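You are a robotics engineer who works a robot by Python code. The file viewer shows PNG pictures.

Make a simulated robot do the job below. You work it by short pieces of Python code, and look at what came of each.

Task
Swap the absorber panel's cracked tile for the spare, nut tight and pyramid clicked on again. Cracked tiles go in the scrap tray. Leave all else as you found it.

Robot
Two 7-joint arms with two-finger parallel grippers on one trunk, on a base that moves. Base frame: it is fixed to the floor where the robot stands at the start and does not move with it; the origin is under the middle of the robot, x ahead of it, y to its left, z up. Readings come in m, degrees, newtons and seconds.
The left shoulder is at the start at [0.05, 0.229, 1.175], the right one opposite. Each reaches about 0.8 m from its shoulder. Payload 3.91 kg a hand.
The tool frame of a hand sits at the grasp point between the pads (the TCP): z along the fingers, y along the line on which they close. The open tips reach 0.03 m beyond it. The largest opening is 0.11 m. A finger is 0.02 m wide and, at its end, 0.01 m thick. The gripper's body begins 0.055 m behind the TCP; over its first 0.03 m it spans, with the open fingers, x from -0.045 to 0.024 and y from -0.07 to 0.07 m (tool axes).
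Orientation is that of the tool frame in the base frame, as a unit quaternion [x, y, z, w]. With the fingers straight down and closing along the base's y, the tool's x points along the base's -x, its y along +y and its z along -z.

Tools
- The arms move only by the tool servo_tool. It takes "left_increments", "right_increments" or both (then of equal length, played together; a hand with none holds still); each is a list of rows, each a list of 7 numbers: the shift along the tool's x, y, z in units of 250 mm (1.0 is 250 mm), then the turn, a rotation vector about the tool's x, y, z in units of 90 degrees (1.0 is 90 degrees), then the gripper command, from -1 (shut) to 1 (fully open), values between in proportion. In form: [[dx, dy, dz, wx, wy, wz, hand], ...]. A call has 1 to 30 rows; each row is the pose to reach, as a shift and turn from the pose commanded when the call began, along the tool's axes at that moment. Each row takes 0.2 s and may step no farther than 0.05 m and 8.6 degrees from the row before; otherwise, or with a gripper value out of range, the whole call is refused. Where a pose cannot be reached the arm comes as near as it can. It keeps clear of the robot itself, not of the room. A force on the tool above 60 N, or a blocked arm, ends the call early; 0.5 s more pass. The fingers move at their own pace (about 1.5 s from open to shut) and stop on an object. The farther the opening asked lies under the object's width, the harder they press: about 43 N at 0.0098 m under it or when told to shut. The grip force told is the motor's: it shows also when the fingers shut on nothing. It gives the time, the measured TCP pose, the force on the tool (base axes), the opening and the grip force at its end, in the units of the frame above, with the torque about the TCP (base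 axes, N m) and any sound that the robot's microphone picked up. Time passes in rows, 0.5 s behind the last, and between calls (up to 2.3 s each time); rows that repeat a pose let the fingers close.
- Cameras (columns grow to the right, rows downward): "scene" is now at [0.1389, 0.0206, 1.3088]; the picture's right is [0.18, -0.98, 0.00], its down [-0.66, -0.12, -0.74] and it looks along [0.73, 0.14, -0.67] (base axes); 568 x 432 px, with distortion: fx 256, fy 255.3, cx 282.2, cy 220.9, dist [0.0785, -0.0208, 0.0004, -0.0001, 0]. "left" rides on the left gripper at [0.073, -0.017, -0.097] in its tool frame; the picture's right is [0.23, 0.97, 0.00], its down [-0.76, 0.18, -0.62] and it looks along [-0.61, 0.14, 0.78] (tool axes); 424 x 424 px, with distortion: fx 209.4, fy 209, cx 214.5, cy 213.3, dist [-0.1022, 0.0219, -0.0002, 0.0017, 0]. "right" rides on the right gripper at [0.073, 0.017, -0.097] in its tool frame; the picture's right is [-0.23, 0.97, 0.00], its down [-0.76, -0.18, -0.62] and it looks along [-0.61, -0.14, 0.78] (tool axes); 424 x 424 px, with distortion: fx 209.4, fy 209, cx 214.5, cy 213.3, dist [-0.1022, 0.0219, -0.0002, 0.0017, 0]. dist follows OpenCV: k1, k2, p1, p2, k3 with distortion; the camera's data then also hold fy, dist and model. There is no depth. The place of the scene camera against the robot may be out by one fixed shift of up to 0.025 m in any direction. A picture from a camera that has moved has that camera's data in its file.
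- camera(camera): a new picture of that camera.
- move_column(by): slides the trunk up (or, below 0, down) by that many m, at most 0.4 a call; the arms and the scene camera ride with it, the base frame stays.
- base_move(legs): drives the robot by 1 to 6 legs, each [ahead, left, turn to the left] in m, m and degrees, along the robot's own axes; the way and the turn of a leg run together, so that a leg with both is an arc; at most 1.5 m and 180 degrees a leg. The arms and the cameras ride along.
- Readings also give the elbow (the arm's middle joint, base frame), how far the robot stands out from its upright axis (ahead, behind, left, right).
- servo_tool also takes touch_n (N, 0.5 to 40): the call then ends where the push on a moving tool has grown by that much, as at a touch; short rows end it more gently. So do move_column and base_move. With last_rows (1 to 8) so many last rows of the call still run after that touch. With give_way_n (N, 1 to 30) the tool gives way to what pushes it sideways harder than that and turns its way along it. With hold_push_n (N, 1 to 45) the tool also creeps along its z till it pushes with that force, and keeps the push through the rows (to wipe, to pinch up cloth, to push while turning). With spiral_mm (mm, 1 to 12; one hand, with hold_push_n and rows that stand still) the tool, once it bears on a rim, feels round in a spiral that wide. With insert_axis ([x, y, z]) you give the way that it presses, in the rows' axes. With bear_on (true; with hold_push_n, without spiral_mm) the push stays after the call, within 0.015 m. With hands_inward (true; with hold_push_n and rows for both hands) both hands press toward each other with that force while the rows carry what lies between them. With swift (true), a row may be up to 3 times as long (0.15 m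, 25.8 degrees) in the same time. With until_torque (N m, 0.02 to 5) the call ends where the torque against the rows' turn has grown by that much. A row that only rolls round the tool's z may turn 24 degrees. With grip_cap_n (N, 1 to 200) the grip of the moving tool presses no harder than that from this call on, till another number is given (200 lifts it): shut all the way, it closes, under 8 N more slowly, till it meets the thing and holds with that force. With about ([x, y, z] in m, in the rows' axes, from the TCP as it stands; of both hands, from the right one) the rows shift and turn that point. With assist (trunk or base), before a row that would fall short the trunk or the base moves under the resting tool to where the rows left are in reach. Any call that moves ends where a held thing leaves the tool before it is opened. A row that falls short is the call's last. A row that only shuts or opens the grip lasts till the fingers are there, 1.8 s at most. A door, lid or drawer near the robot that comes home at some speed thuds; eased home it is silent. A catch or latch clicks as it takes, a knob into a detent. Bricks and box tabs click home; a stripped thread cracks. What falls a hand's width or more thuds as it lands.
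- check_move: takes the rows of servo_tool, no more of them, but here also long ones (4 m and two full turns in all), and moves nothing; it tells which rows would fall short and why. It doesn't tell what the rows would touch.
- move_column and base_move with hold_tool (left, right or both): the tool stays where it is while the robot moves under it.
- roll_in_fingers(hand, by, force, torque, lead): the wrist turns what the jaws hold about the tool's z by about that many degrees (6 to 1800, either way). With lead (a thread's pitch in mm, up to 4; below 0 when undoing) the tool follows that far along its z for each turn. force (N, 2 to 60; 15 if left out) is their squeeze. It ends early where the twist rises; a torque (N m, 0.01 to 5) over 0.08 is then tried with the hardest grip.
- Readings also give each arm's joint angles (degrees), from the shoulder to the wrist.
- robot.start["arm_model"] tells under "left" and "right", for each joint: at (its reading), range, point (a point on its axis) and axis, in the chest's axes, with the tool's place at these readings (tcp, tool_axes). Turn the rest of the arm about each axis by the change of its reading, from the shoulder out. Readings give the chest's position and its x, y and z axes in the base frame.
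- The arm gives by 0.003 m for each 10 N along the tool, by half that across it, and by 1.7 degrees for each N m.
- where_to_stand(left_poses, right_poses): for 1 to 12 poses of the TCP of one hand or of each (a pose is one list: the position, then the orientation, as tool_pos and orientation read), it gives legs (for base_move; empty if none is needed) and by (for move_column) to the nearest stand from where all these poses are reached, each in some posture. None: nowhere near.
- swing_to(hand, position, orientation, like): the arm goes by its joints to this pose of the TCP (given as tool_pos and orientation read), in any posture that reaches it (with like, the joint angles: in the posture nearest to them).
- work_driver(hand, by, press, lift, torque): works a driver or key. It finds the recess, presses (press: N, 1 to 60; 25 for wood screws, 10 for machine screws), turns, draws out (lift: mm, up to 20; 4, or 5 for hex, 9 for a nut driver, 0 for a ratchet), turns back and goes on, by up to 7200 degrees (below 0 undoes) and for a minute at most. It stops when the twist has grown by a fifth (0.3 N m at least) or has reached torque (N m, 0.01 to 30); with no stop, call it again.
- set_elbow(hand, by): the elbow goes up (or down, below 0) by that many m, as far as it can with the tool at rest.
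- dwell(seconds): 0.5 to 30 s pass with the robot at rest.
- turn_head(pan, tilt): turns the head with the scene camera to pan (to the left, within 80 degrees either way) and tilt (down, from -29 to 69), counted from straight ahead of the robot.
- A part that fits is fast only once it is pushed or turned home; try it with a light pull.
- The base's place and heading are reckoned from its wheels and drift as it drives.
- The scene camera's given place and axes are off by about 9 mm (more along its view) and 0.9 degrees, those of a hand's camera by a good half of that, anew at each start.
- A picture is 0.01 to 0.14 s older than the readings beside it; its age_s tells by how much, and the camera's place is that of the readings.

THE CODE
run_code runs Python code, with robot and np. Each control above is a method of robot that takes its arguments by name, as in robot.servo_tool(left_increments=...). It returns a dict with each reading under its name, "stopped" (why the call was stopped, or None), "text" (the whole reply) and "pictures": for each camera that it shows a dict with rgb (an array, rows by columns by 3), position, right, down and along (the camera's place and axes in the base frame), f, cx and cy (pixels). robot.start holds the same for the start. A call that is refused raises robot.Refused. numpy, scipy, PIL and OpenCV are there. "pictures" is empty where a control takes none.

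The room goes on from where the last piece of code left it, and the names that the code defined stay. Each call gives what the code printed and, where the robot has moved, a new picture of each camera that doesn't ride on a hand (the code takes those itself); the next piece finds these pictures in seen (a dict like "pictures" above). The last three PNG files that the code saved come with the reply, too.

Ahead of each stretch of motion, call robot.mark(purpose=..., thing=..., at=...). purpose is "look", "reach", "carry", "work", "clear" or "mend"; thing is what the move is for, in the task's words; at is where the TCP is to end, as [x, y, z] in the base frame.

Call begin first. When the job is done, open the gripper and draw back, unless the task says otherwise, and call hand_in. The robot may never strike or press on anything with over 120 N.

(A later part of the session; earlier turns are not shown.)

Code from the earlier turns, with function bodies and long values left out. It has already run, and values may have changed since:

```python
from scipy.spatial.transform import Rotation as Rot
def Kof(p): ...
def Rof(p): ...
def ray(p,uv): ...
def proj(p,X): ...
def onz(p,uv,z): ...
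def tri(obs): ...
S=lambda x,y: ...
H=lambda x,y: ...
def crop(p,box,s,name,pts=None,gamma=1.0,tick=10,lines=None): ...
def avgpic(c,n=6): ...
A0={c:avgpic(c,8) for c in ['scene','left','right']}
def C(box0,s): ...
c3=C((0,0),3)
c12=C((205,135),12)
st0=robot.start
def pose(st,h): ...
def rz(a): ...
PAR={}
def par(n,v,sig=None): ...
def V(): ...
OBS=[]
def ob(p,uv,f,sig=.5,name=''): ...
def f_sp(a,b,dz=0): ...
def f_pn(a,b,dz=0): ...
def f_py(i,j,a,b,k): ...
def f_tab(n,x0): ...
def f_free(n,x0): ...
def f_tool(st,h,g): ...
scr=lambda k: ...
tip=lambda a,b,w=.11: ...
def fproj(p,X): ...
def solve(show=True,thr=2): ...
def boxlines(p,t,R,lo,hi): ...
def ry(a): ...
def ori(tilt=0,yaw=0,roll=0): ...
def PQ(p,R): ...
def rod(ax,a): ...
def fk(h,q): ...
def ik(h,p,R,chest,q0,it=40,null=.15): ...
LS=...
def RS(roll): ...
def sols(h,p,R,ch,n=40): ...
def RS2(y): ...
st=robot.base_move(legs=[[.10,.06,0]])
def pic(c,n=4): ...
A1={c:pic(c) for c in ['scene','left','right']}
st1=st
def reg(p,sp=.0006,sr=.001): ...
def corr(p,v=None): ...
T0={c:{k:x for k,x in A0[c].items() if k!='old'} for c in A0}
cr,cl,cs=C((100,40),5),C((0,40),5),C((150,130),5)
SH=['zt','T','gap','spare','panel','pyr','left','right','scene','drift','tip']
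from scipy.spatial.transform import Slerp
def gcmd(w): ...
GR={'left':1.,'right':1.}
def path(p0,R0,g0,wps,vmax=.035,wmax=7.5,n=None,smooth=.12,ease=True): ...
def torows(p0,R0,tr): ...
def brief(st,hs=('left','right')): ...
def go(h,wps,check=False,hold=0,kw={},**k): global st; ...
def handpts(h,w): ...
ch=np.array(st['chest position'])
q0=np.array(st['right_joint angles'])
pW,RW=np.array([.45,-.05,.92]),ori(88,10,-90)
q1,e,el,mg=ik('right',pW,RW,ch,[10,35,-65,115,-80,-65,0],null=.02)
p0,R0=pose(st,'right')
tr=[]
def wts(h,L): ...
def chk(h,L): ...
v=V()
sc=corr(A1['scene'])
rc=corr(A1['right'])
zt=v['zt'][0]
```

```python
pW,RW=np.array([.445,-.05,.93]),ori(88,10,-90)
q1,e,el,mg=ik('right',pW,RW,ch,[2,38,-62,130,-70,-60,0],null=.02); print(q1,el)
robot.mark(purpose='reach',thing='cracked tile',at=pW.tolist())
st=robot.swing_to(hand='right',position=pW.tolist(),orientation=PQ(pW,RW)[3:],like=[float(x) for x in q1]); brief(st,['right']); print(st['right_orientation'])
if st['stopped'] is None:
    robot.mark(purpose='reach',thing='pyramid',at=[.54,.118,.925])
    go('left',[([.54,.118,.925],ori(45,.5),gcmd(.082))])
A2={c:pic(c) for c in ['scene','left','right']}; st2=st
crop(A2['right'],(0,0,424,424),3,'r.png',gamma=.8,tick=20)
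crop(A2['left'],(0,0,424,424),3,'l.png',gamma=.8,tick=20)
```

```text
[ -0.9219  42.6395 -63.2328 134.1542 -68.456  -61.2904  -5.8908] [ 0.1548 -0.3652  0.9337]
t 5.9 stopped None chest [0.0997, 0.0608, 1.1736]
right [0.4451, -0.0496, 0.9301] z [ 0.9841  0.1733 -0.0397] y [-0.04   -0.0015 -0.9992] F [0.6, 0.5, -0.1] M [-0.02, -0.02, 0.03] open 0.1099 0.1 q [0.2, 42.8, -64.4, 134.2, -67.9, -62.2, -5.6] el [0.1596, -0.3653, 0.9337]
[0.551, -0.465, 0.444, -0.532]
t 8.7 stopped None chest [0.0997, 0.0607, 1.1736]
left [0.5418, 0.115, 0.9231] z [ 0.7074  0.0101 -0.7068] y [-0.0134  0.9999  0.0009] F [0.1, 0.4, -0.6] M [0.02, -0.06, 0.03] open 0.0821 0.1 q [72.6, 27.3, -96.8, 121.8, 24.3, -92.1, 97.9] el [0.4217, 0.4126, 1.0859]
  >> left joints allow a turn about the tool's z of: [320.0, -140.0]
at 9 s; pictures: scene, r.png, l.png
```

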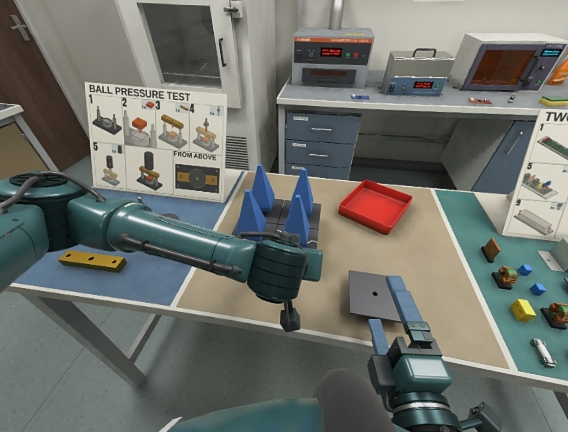

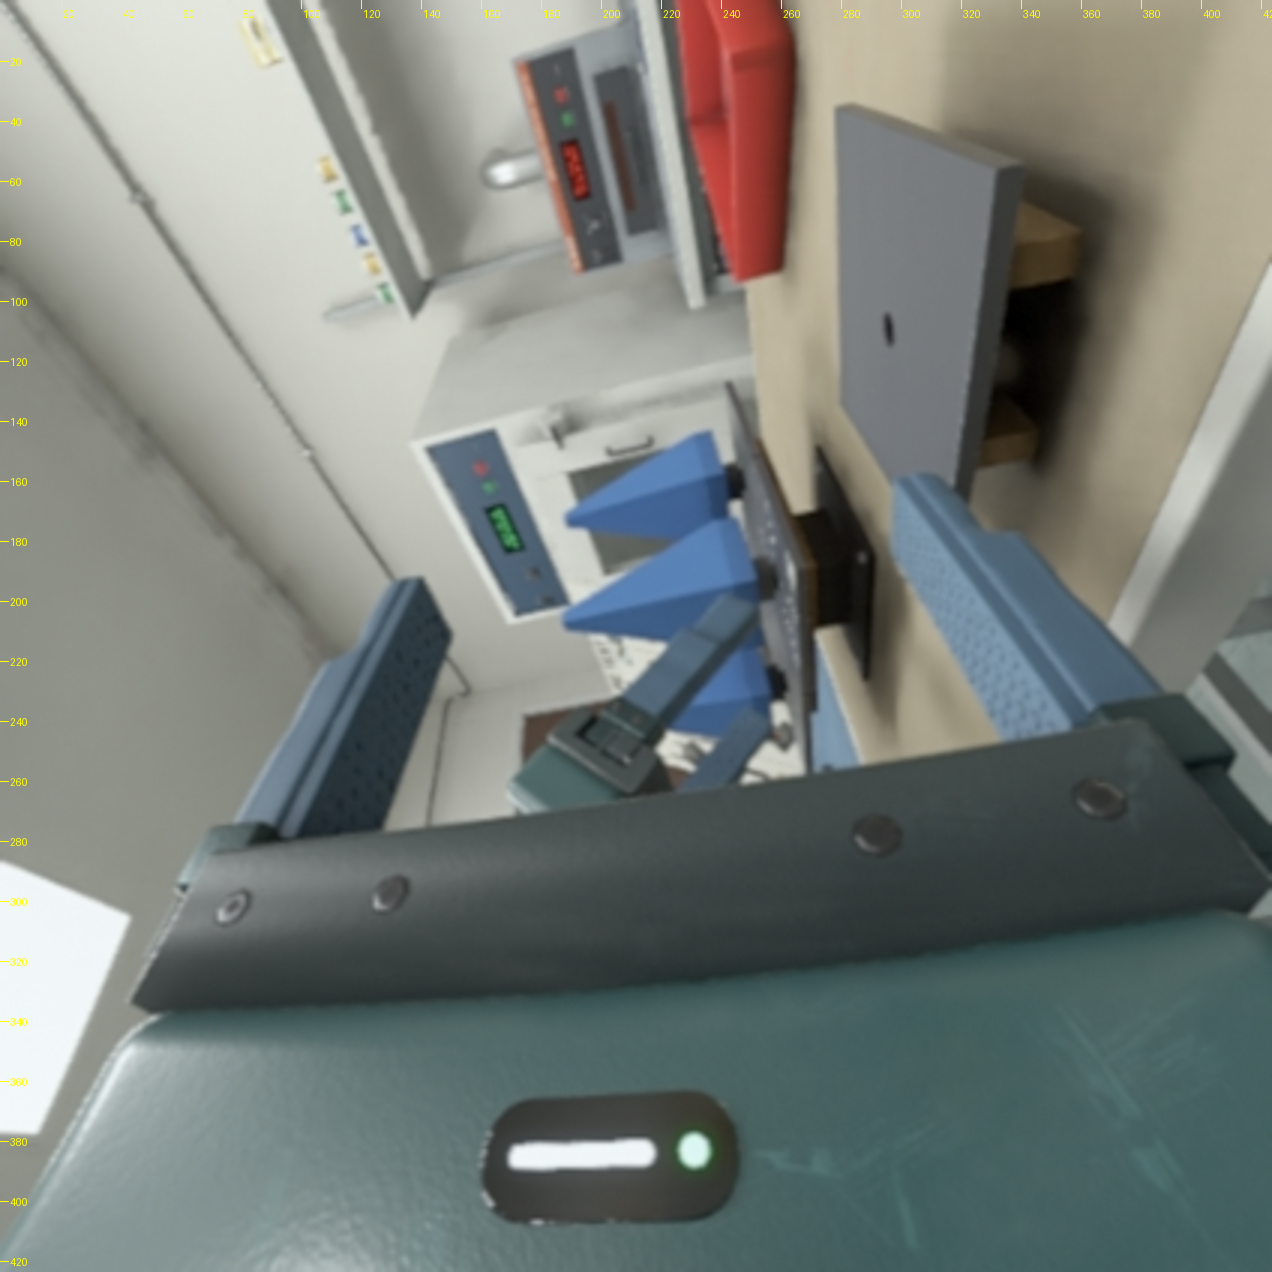

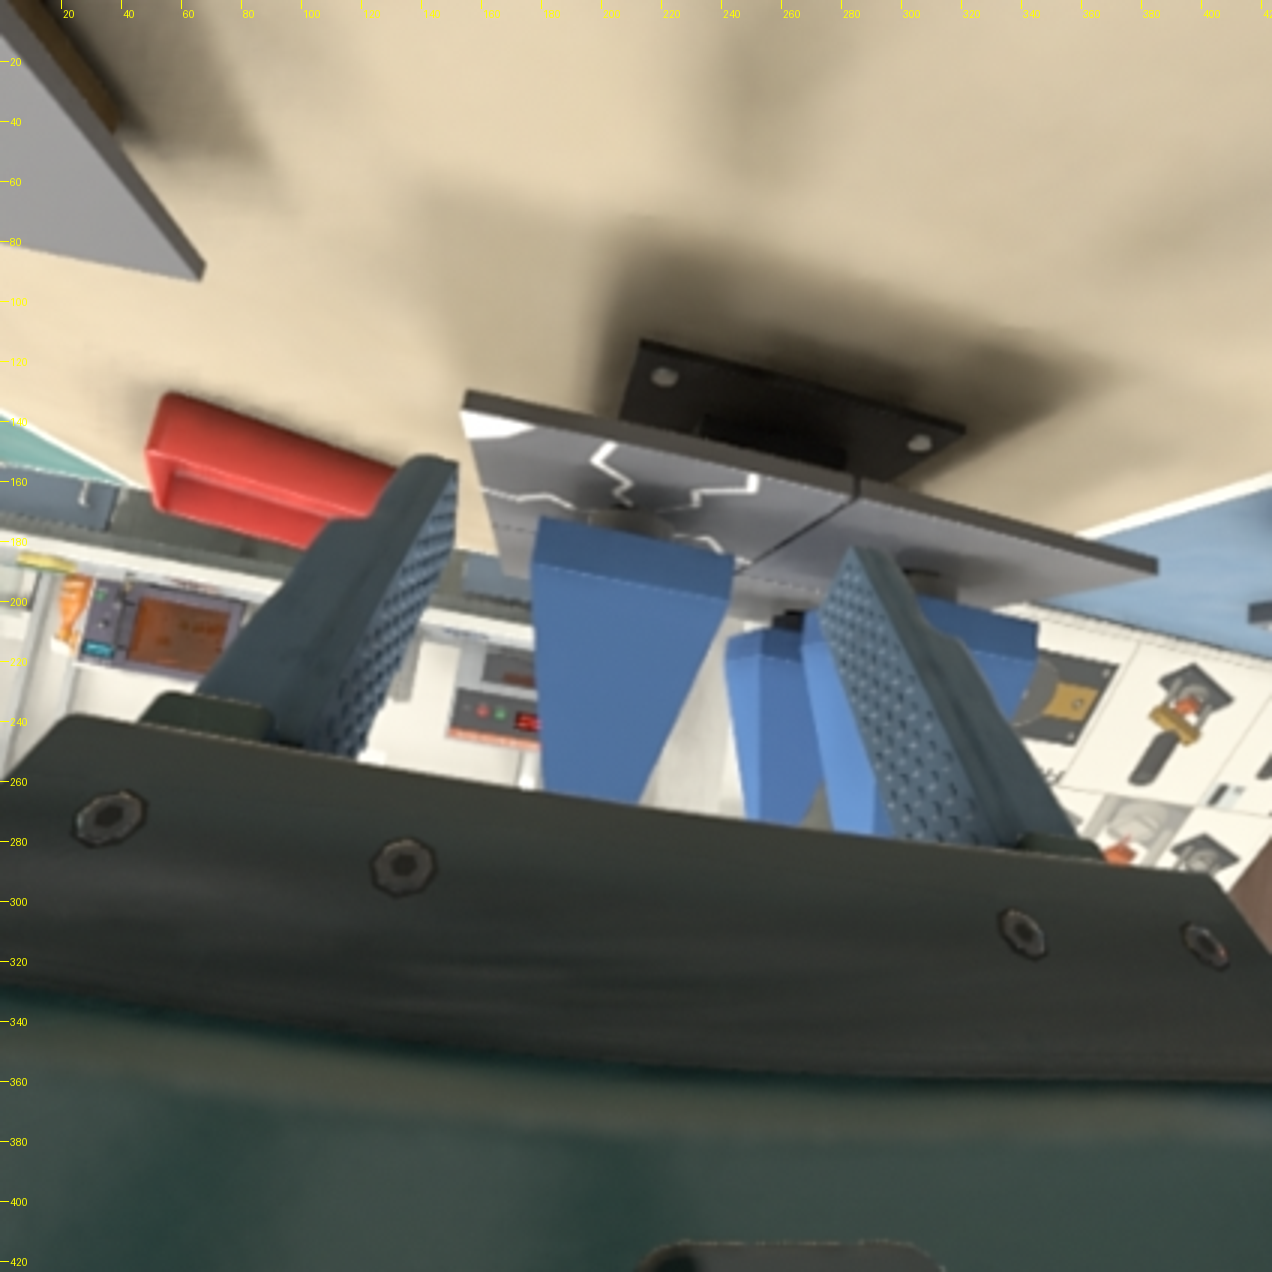

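```python
crop(A2['right'],(170,20,380,260),6,'r.png',gamma=.7)
crop(A2['left'],(140,100,400,270),6,'l.png',gamma=.7)
crop(A2['scene'],(320,255,460,400),8,'s.png',gamma=.7)
for A,stx in [(A0,st0),(A1,st1),(A2,st2)]:
    for h in ['left','right']:
        t,R=pose(stx,h); print(h,R.T@(A[h]['position']-t),R.T@A[h]['right'],R.T@A[h]['along'])
        tf,Rf,_,_=fk(h,stx[h+'_joint angles']); Rc=np.array(stx['chest axes']).T; print('   fk',np.array(stx['chest position'])+Rc@tf-t,np.degrees(Rot.from_matrix(Rc@Rf@R.T).as_rotvec()))
r=robot.camera(camera='left'); print(r['text'],r.keys())
```

```text
left [ 0.0733 -0.017  -0.0961] [ 0.228   0.9737 -0.0005] [-0.6065  0.1424  0.7822]
   fk [-0.0005 -0.0001 -0.0006] [ 0.0025 -0.0865  0.0261]
right [ 0.0726  0.0163 -0.095 ] [-0.2285  0.9736  0.0005] [-0.6069 -0.143   0.7817]
   fk [-0.001  -0.0005 -0.0009] [-0.0233 -0.0347  0.02  ]
left [ 0.0718 -0.0187 -0.0962] [0.2259 0.9741 0.0009] [-0.6063  0.1399  0.7829]
   fk [ 0.0009 -0.0002 -0.0014] [0.0393 0.0296 0.0054]
right [ 0.0726  0.0177 -0.0961] [-0.2274  0.9738  0.0011] [-0.6071 -0.1426  0.7818]
   fk [ 0.0007  0.0009 -0.0002] [-0.0348 -0.006  -0.0029]
left [ 0.0727 -0.0154 -0.098 ] [0.2276 0.9738 0.0006] [-0.6078  0.1416  0.7813]
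   fk [-0.0003  0.0022  0.0004] [-0.0394 -0.0937  0.091 ]
right [ 0.0726  0.0183 -0.0961] [-0.2262  0.9741  0.0005] [-0.6076 -0.1415  0.7815]
   fk [-0.0001  0.0004 -0.0016] [-0.0976  0.0719  0.0312]
taken dict_keys(['stopped', 'text', 'taken', 'pictures'])
at 9 s; pictures: r.png, l.png, s.png
```

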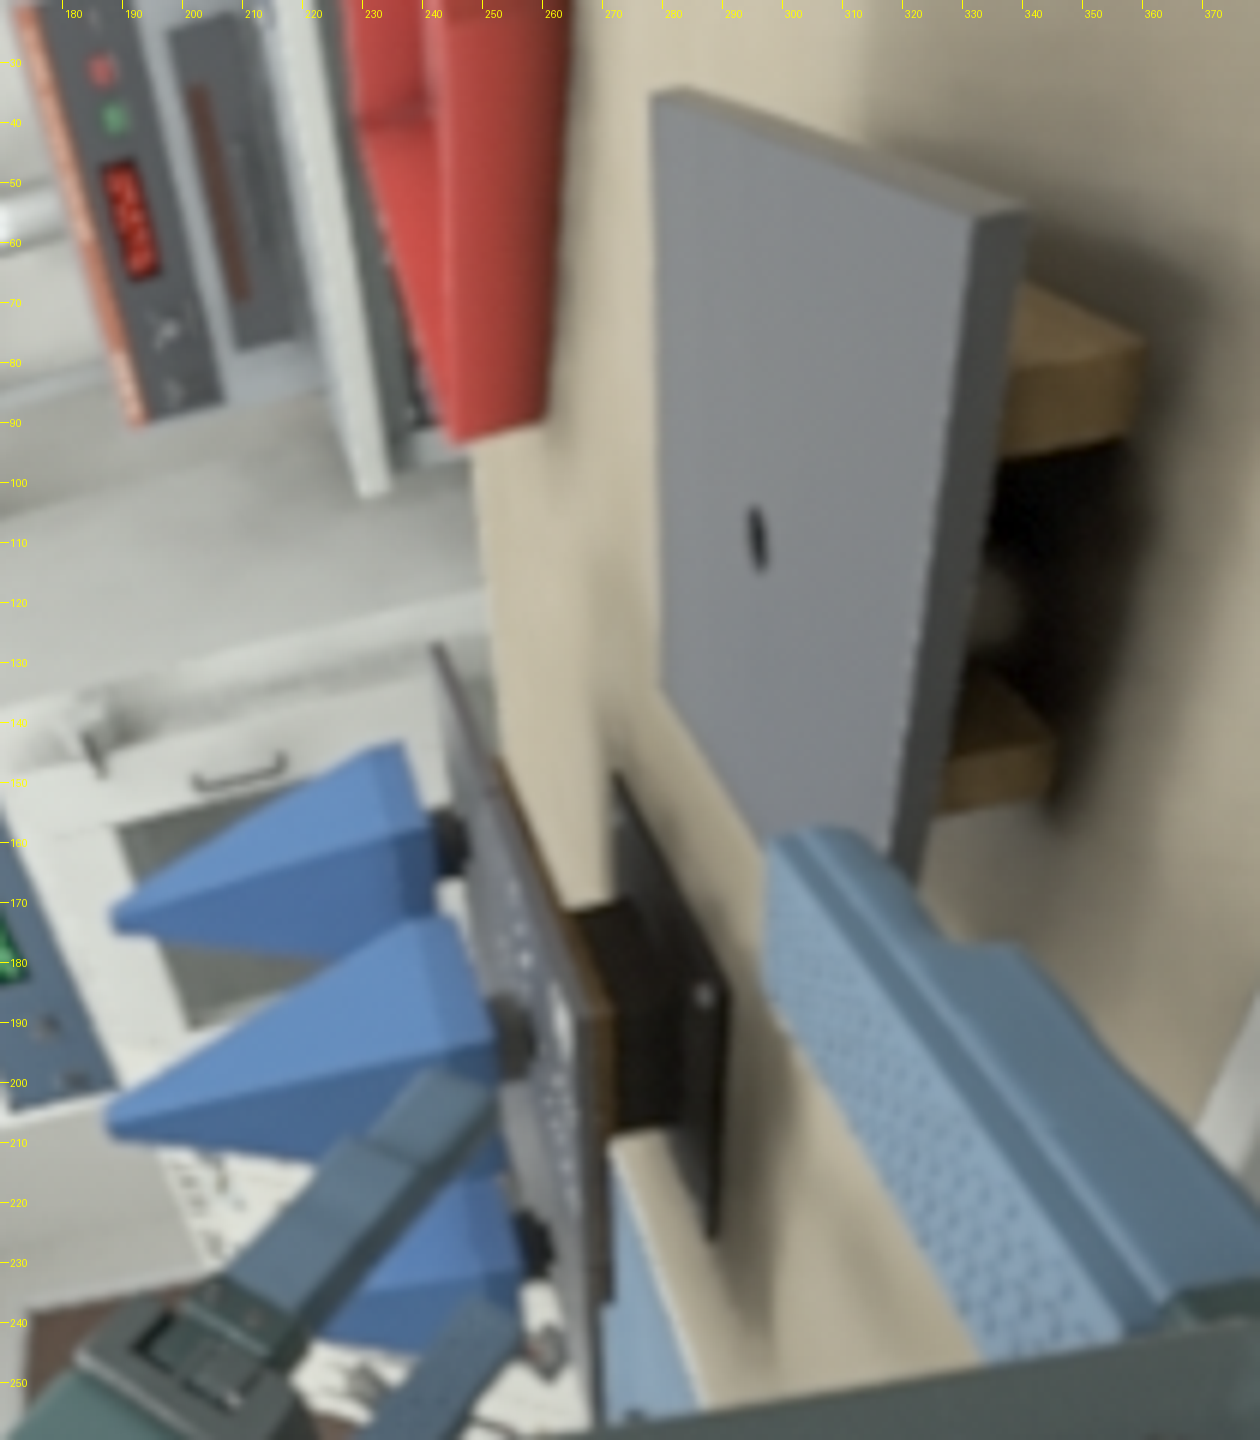

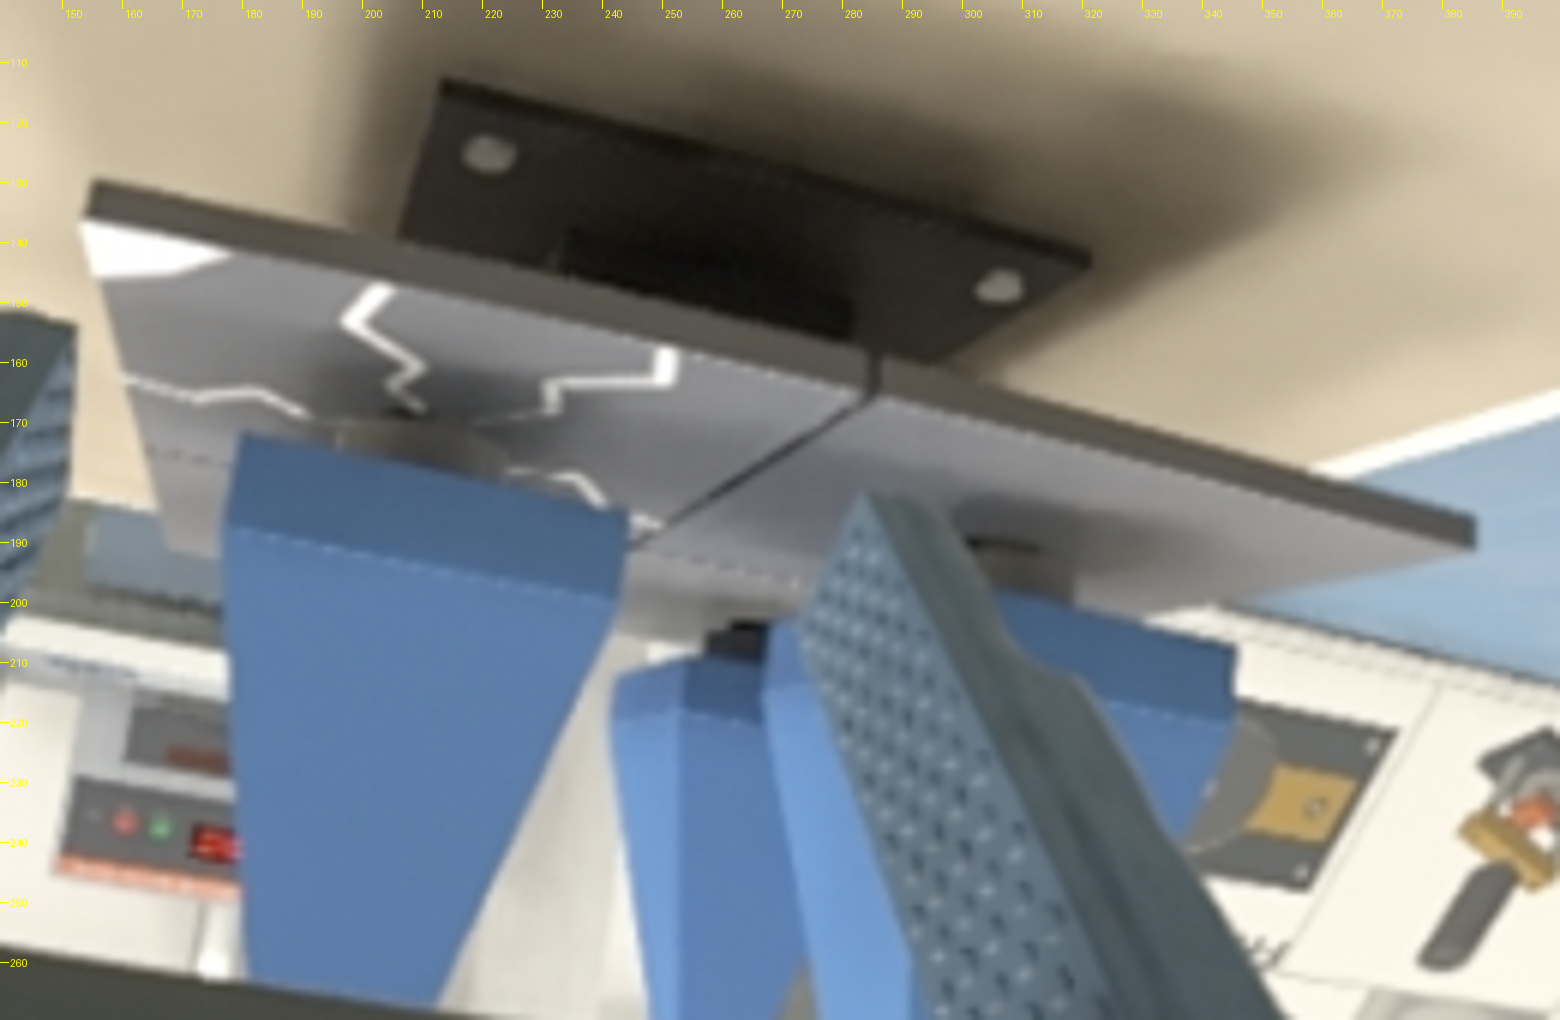

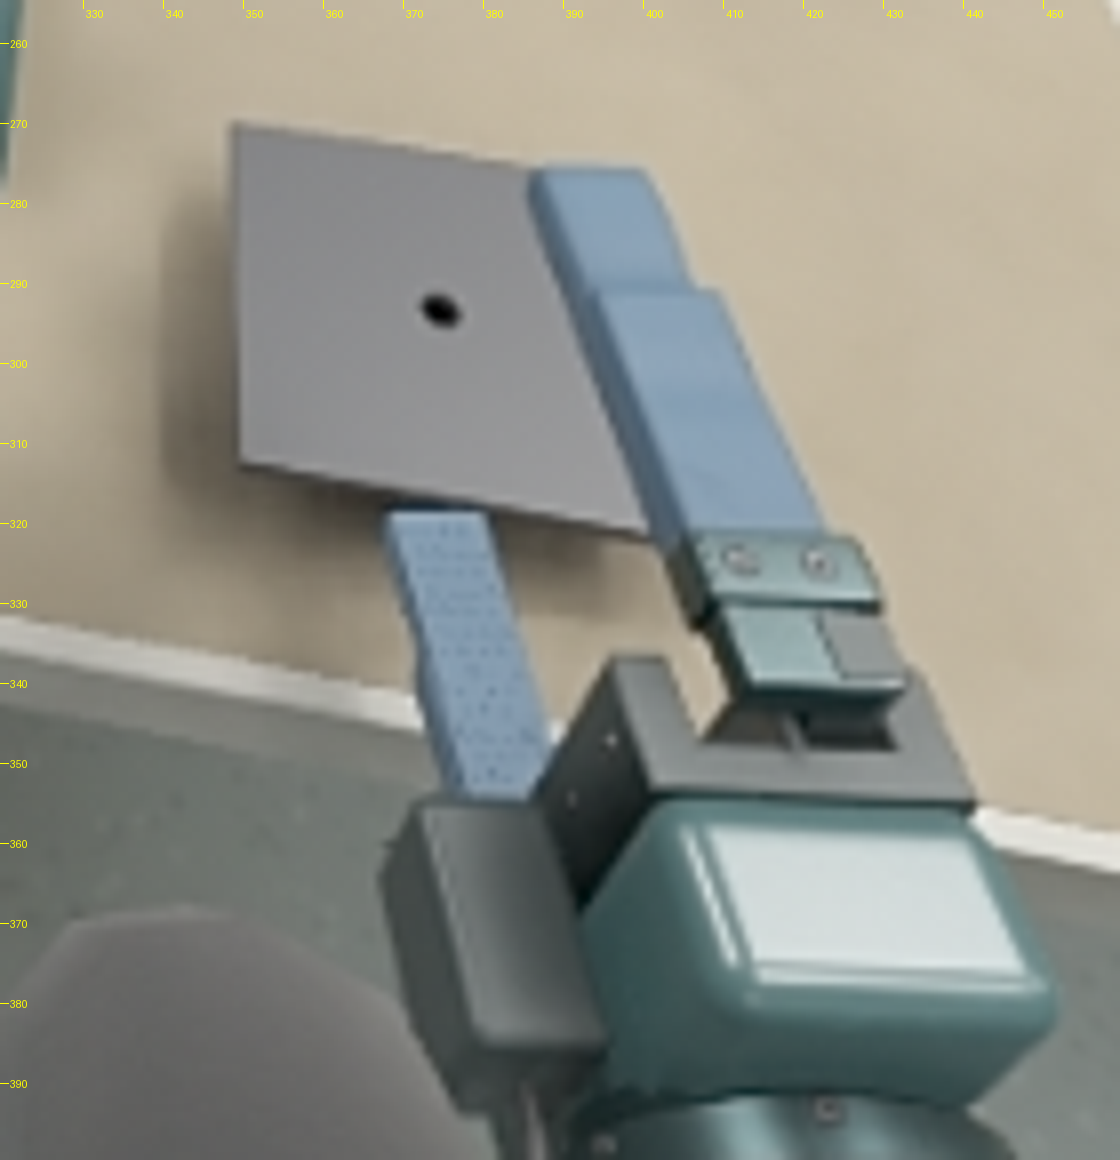

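```python
def camT(h):
    sy=-1 if h=='left' else 1
    r=np.array([-sy*.2275,.9738,0]); a=np.array([-.607,-sy*.1418,.7819]); r/=np.linalg.norm(r); a-=r*(a@r); a/=np.linalg.norm(a)
    return np.array([.0727,sy*.017,-.0966]),np.array([r,np.cross(a,r),a]).T
def campose(p):
    tc,Rc=camT(p['cam']); R=Rot.from_matrix(Rof(p)@Rc.T).as_matrix(); return np.array(p['position'])-R@tc,R
def now(h): return campose(pic(h,1))
def f_tool2(p,g):
    t,R=campose(p); return lambda v: t+R@g(v)
# redo the gripper features with the poses that the cameras give
OBS[:]=[o for o in OBS if o[4] not in('scr','tip')]
for c in T0: PAR[T0[c]['n']][2][:]=[.0003]*3+[.0005]*3
s,l,r_=T0['scene'],T0['left'],T0['right']; cr,cl=C((100,70),5),C((0,70),5)
for k,uv in enumerate([(91,681),(336,722),(852,778),(1004,788)]): ob(l,H(*uv),f_tool2(l,scr(k)),1.,'scr')
for k,uv in enumerate([(195,756),(326,745),(731,696),(917,665)]): ob(r_,H(*uv),f_tool2(r_,scr(k)),1.,'scr')
for k,uv in enumerate([(1296,391),(1227,388),(1066,378),(1003,376)]): ob(s,c3(*uv),f_tool2(r_,scr(k)),.7,'scr')
for k,uv in enumerate([(346,344),(291,333)]): ob(s,c3(*uv),f_tool2(l,scr(k)),1.,'scr')
for p,uv,a,b in [(r_,cr(204,612),1,-1),(r_,cr(255,710),-1,-1),(r_,cr(992,450),1,1),(r_,cr(989,570),-1,1),(l,cl(649,398),1,-1),(l,cl(648,540),-1,-1),(l,H(756,470),1,1),(l,H(726,521),-1,1)]: ob(p,uv,f_tool2(p,tip(a,b)),1.5,'tip')
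par('th',.006)
def f_spb(a,b): return lambda v: f_sp(a,b)(v)-[0,0,v['th'][0]]
def f_pnb(a,b): return lambda v: f_pn(a,b)(v)-[0,0,v['th'][0]]
cr,cl=C((170,20),6),C((140,100),6); s,l,r_=[reg(A2[c],.0004,.0008) for c in ['scene','left','right']]
for p,uv,f,n in [(r_,cr(757.5,539),f_sp(0,0),'hole'),(r_,cr(649,93),f_sp(1,-1),'sFR'),(r_,cr(973,219),f_sp(-1,-1),'sNR'),(r_,cr(659,688),f_sp(1,1),'sFL'),(r_,cr(1029,205),f_spb(-1,-1),'sNRb'),(r_,cr(686,86),f_spb(1,-1),'sFRb'),
 (r_,cr(429,644),f_pn(1,-1),'pFR'),(r_,cr(578,1009),f_pn(-1,-1),'pNR'),(r_,cr(111,918),f_py(1,-1,0,0,3),'tipFR'),(r_,cr(107,1119),f_py(-1,-1,0,0,3),'tipNR'),
 (r_,cr(403,740),f_py(1,-1,1,-1,1),'b'),(r_,cr(447,912),f_py(-1,-1,1,-1,1),'b'),(r_,cr(496,1038),f_py(-1,-1,-1,-1,1),'b'),(r_,cr(448,1046),f_py(-1,-1,-1,-1,2),'c'),
 (l,cl(80,218),f_pn(-1,-1),'pNR'),(l,cl(93,178),f_pnb(-1,-1),'pNRb'),(l,cl(875,395),f_pn(-1,0),'pNM'),(l,cl(875,350),f_pnb(-1,0),'pNMb'),(l,cl(1477,551),f_pn(-1,1),'pNL'),(l,cl(1477,516),f_pnb(-1,1),'pNLb'),(l,cl(166,549),f_pn(1,-1),'pFR'),
 (l,cl(239,432),f_py(-1,-1,-1,-1,1),'B'),(l,cl(629,512),f_py(-1,-1,-1,1,1),'B'),(l,cl(223,524),f_py(-1,-1,-1,-1,2),'C'),(l,cl(619,603),f_py(-1,-1,-1,1,2),'C'),(l,cl(1238,646),f_py(-1,1,-1,1,1),'b'),(l,cl(1235,724),f_py(-1,1,-1,1,2),'c'),
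 (l,c3(201,282),f_sp(1,1),'sFL'),(l,c3(207,263),f_spb(1,1),'sFLb')]:
    ob(p,uv,f,.7 if n in 'bc' else .4,n)
par('foot',.06)
f_foot=lambda a,b:(lambda v: np.r_[(v['panel'][:3]+rz(v['panel'][3])@np.array([a,b,0])*v['foot'][0])[:2],v['zt']])
ob(l,cl(443,77),f_foot(-1,-1),.5,'foot');ob(l,cl(1091,251),f_foot(-1,1),.5,'foot');ob(r_,cr(735,985),f_foot(-1,-1),1,'foot');ob(r_,cr(722,1240),f_foot(-1,1),1,'foot');ob(r_,cr(622,768),f_foot(1,-1),1,'foot')
ob(A0['scene'],c12(408,1062),f_foot(-1,1),.7,'foot');ob(A0['scene'],c12(915,1128),f_foot(-1,-1),.7,'foot')
SH+=['th','foot']; solve(show=SH)
v=V(); print('stud',f_py(-1,-1,0,0,1)(v)); rc=corr(r_); zt=v['zt'][0]; zb=v['panel'][2]-v['th'][0]
print('battens',[onz(rc,cr(*uv),zt) for uv in [(1145,338),(1125,438),(1055,738),(1043,798)]])
for tb in [.008,.012,.016]: print('board',tb,[onz(rc,cr(*uv),zb-tb) for uv in [(499,757),(613,1003),(612,1135)]])
print(campose(l),campose(r_))
Rp=rz(v['panel'][3])
crop(r_,(235,120,305,250),10,'r.png',gamma=.6,lines=boxlines(rc,v['panel'][:3],Rp,[-.075,-.075,-.018],[.075,.075,-.006]))
crop(r_,(235,120,305,250),10,'r2.png',gamma=.6)
```

```text
scene [ 0.004   0.0145 -0.0103  0.0008  0.0009 -0.0043] +- [0.001  0.001  0.0011 0.0021 0.0021 0.0014]
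left [-0.0028 -0.0004  0.0116 -0.0056  0.0051 -0.0006] +- [0.0004 0.0005 0.0007 0.0017 0.0018 0.0012]
right [-0.0028 -0.0025 -0.0034 -0.0056  0.0036 -0.0014] +- [0.0004 0.0005 0.0008 0.0015 0.0015 0.0014]
zt [0.8198] +- [0.0007]
T [0.0993] +- [0.0002]
spare [ 0.5398 -0.0558  0.8501  0.6362] +- [0.0006 0.0005 0.0005 0.1325]
panel [0.6773 0.17   0.8748 0.7067] +- [0.0006 0.0005 0.0005 0.1168]
gap [0.0026] +- [0.0003]
tip [0.0093 0.0292] +- [0.0004 0.0006]
pyr [0.0277 0.016  0.0287 0.1304] +- [0.0001 0.0003 0.0003 0.0004]
drift [0.0002 0.0002 0.0008] +- [0.0007 0.001  0.0766]
th [0.0054] +- [0.0002]
foot [0.0593] +- [0.0003]
  res 106 right b [-1.4 -0.4]
  res 108 right b [-1.9 -0.3]
  res 146 right pNR [-1.4  1.3]
  res 156 left pNMb [0.  0.8]
cost 79.71714469975338 175
stud [0.6269 0.1184 0.8908]
battens [array([ 0.5066, -0.0859,  0.8198]), array([ 0.506 , -0.0753,  0.8198]), array([ 0.5057, -0.0355,  0.8198]), array([ 0.505 , -0.0262,  0.8198])]
board 0.008 [array([0.7365, 0.0957, 0.8614]), array([0.5901, 0.0785, 0.8614]), array([0.5947, 0.1336, 0.8614])]
board 0.012 [array([0.7631, 0.1127, 0.8574]), array([0.6063, 0.0942, 0.8574]), array([0.6113, 0.1532, 0.8574])]
board 0.016 [array([0.7898, 0.1296, 0.8534]), array([0.6226, 0.1099, 0.8534]), array([0.6278, 0.1729, 0.8534])]
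(array([0.5408, 0.1166, 0.9242]), array([[-0.706 , -0.0132,  0.7081],
       [-0.0089,  0.9999,  0.0097],
       [-0.7082,  0.0006, -0.706 ]])) (array([ 0.4457, -0.0493,  0.9289]), array([[ 0.1728, -0.0381,  0.9842],
       [-0.985 , -0.0036,  0.1728],
       [-0.0031, -0.9993, -0.0381]]))
at 9 s; pictures: r.png, r2.png
```

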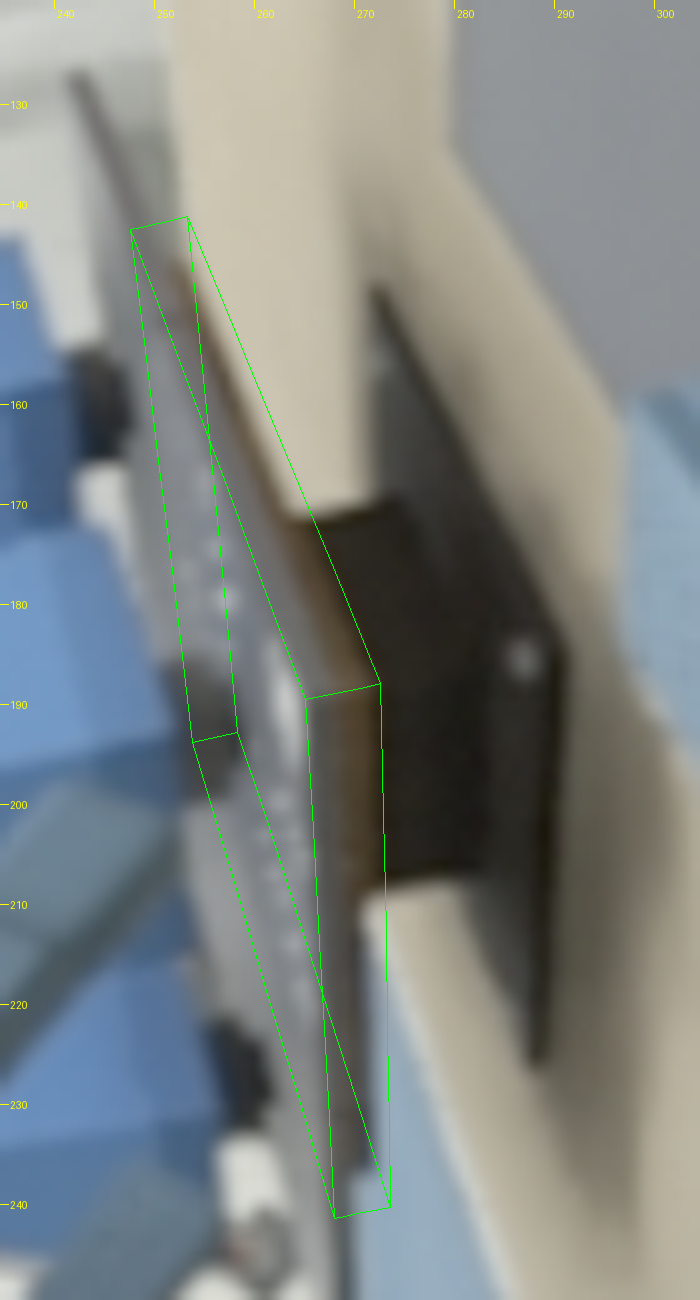

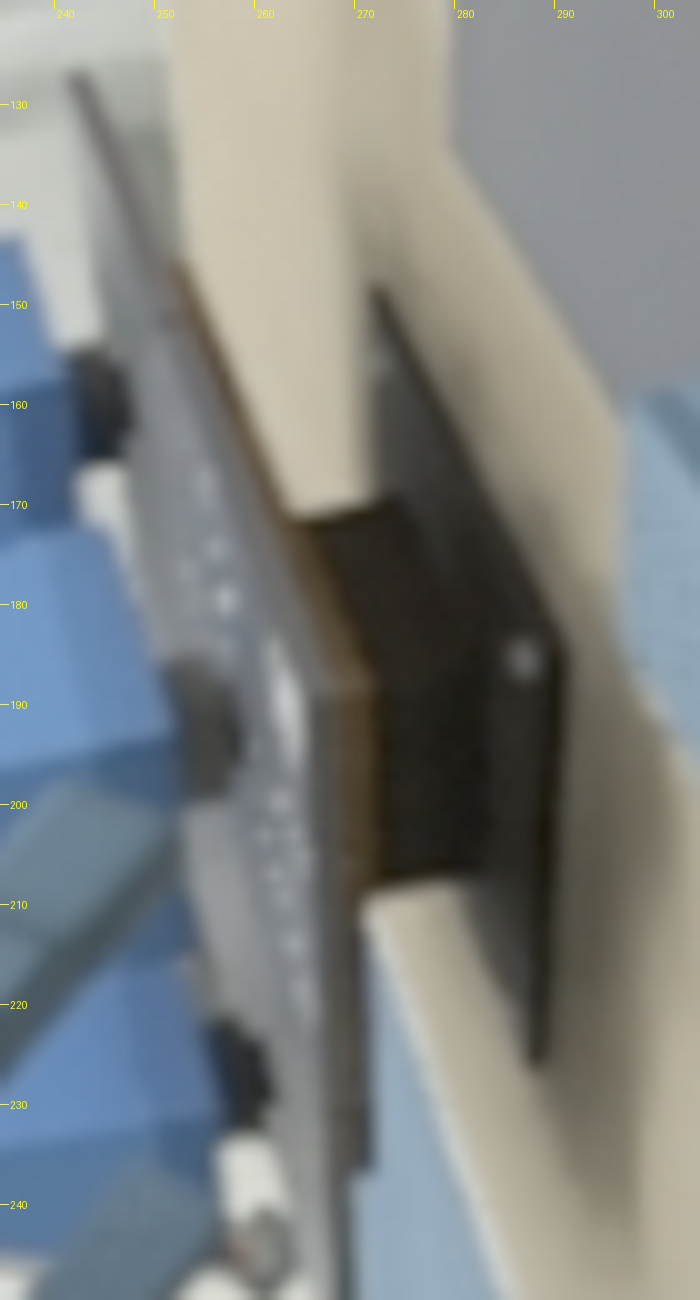

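```python
def go(h,wps,check=False,hold=0,kw={},grip=None,**k):
    global st
    p0,R0=now(h); tr=path(p0,R0,GR[h],wps,**k)
    if grip is not None: tr+=[(tr[-1][0],tr[-1][1],grip)]
    tr+=[tr[-1]]*hold; rows=torows(p0,R0,tr)
    if check: print(len(rows),robot.check_move(**{h+'_increments':rows})['text']); return tr
    st=robot.servo_tool(**{h+'_increments':rows},**kw); GR[h]=rows[-1][6]; brief(st,[h]); print('   cam-pose',now(h)[0]); return tr
def grip(h,g,n=1,**kw):
    global st
    st=robot.servo_tool(**{h+'_increments':[[0,0,0,0,0,0,g]]*n},**kw); GR[h]=g; brief(st,[h]); print('   cam-pose',now(h)[0])
pPY,RPY=np.array([.6128,.1182,.9205]),ori(45,.7)
robot.mark(purpose='reach',thing='pyramid',at=pPY.tolist())
go('left',[(pPY,RPY)],vmax=.022)
Lb=pic('left')
if st['stopped'] is None and np.linalg.norm(now('left')[0]-pPY)<.0015: grip('left',-1,2,grip_cap_n=22)
A3={c:pic(c) for c in ['scene','left','right']}
crop(A3['right'],(170,120,310,260),8,'r.png',gamma=.7)
crop(Lb,(40,40,424,300),4,'l0.png',gamma=.7)
crop(A3['left'],(40,40,424,300),4,'l.png',gamma=.7)
```

```text
t 10.3 stopped None chest [0.0997, 0.0608, 1.1735]
left [0.613, 0.1177, 0.9207] z [ 0.7074  0.0075 -0.7068] y [-0.0108  0.9999 -0.0001] F [0.6, 0.3, -0.1] M [0.0, 0.05, -0.02] open 0.0821 0.1 q [74.4, 26.5, -94.9, 108.1, 27.6, -81.1, 90.5] el [0.4263, 0.4109, 1.0977]
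  >> left joints allow a turn about the tool's z of: [300.0, -140.0]
   cam-pose [0.6129 0.1165 0.9205]
at 10 s; pictures: scene, r.png, l0.png, l.png
```

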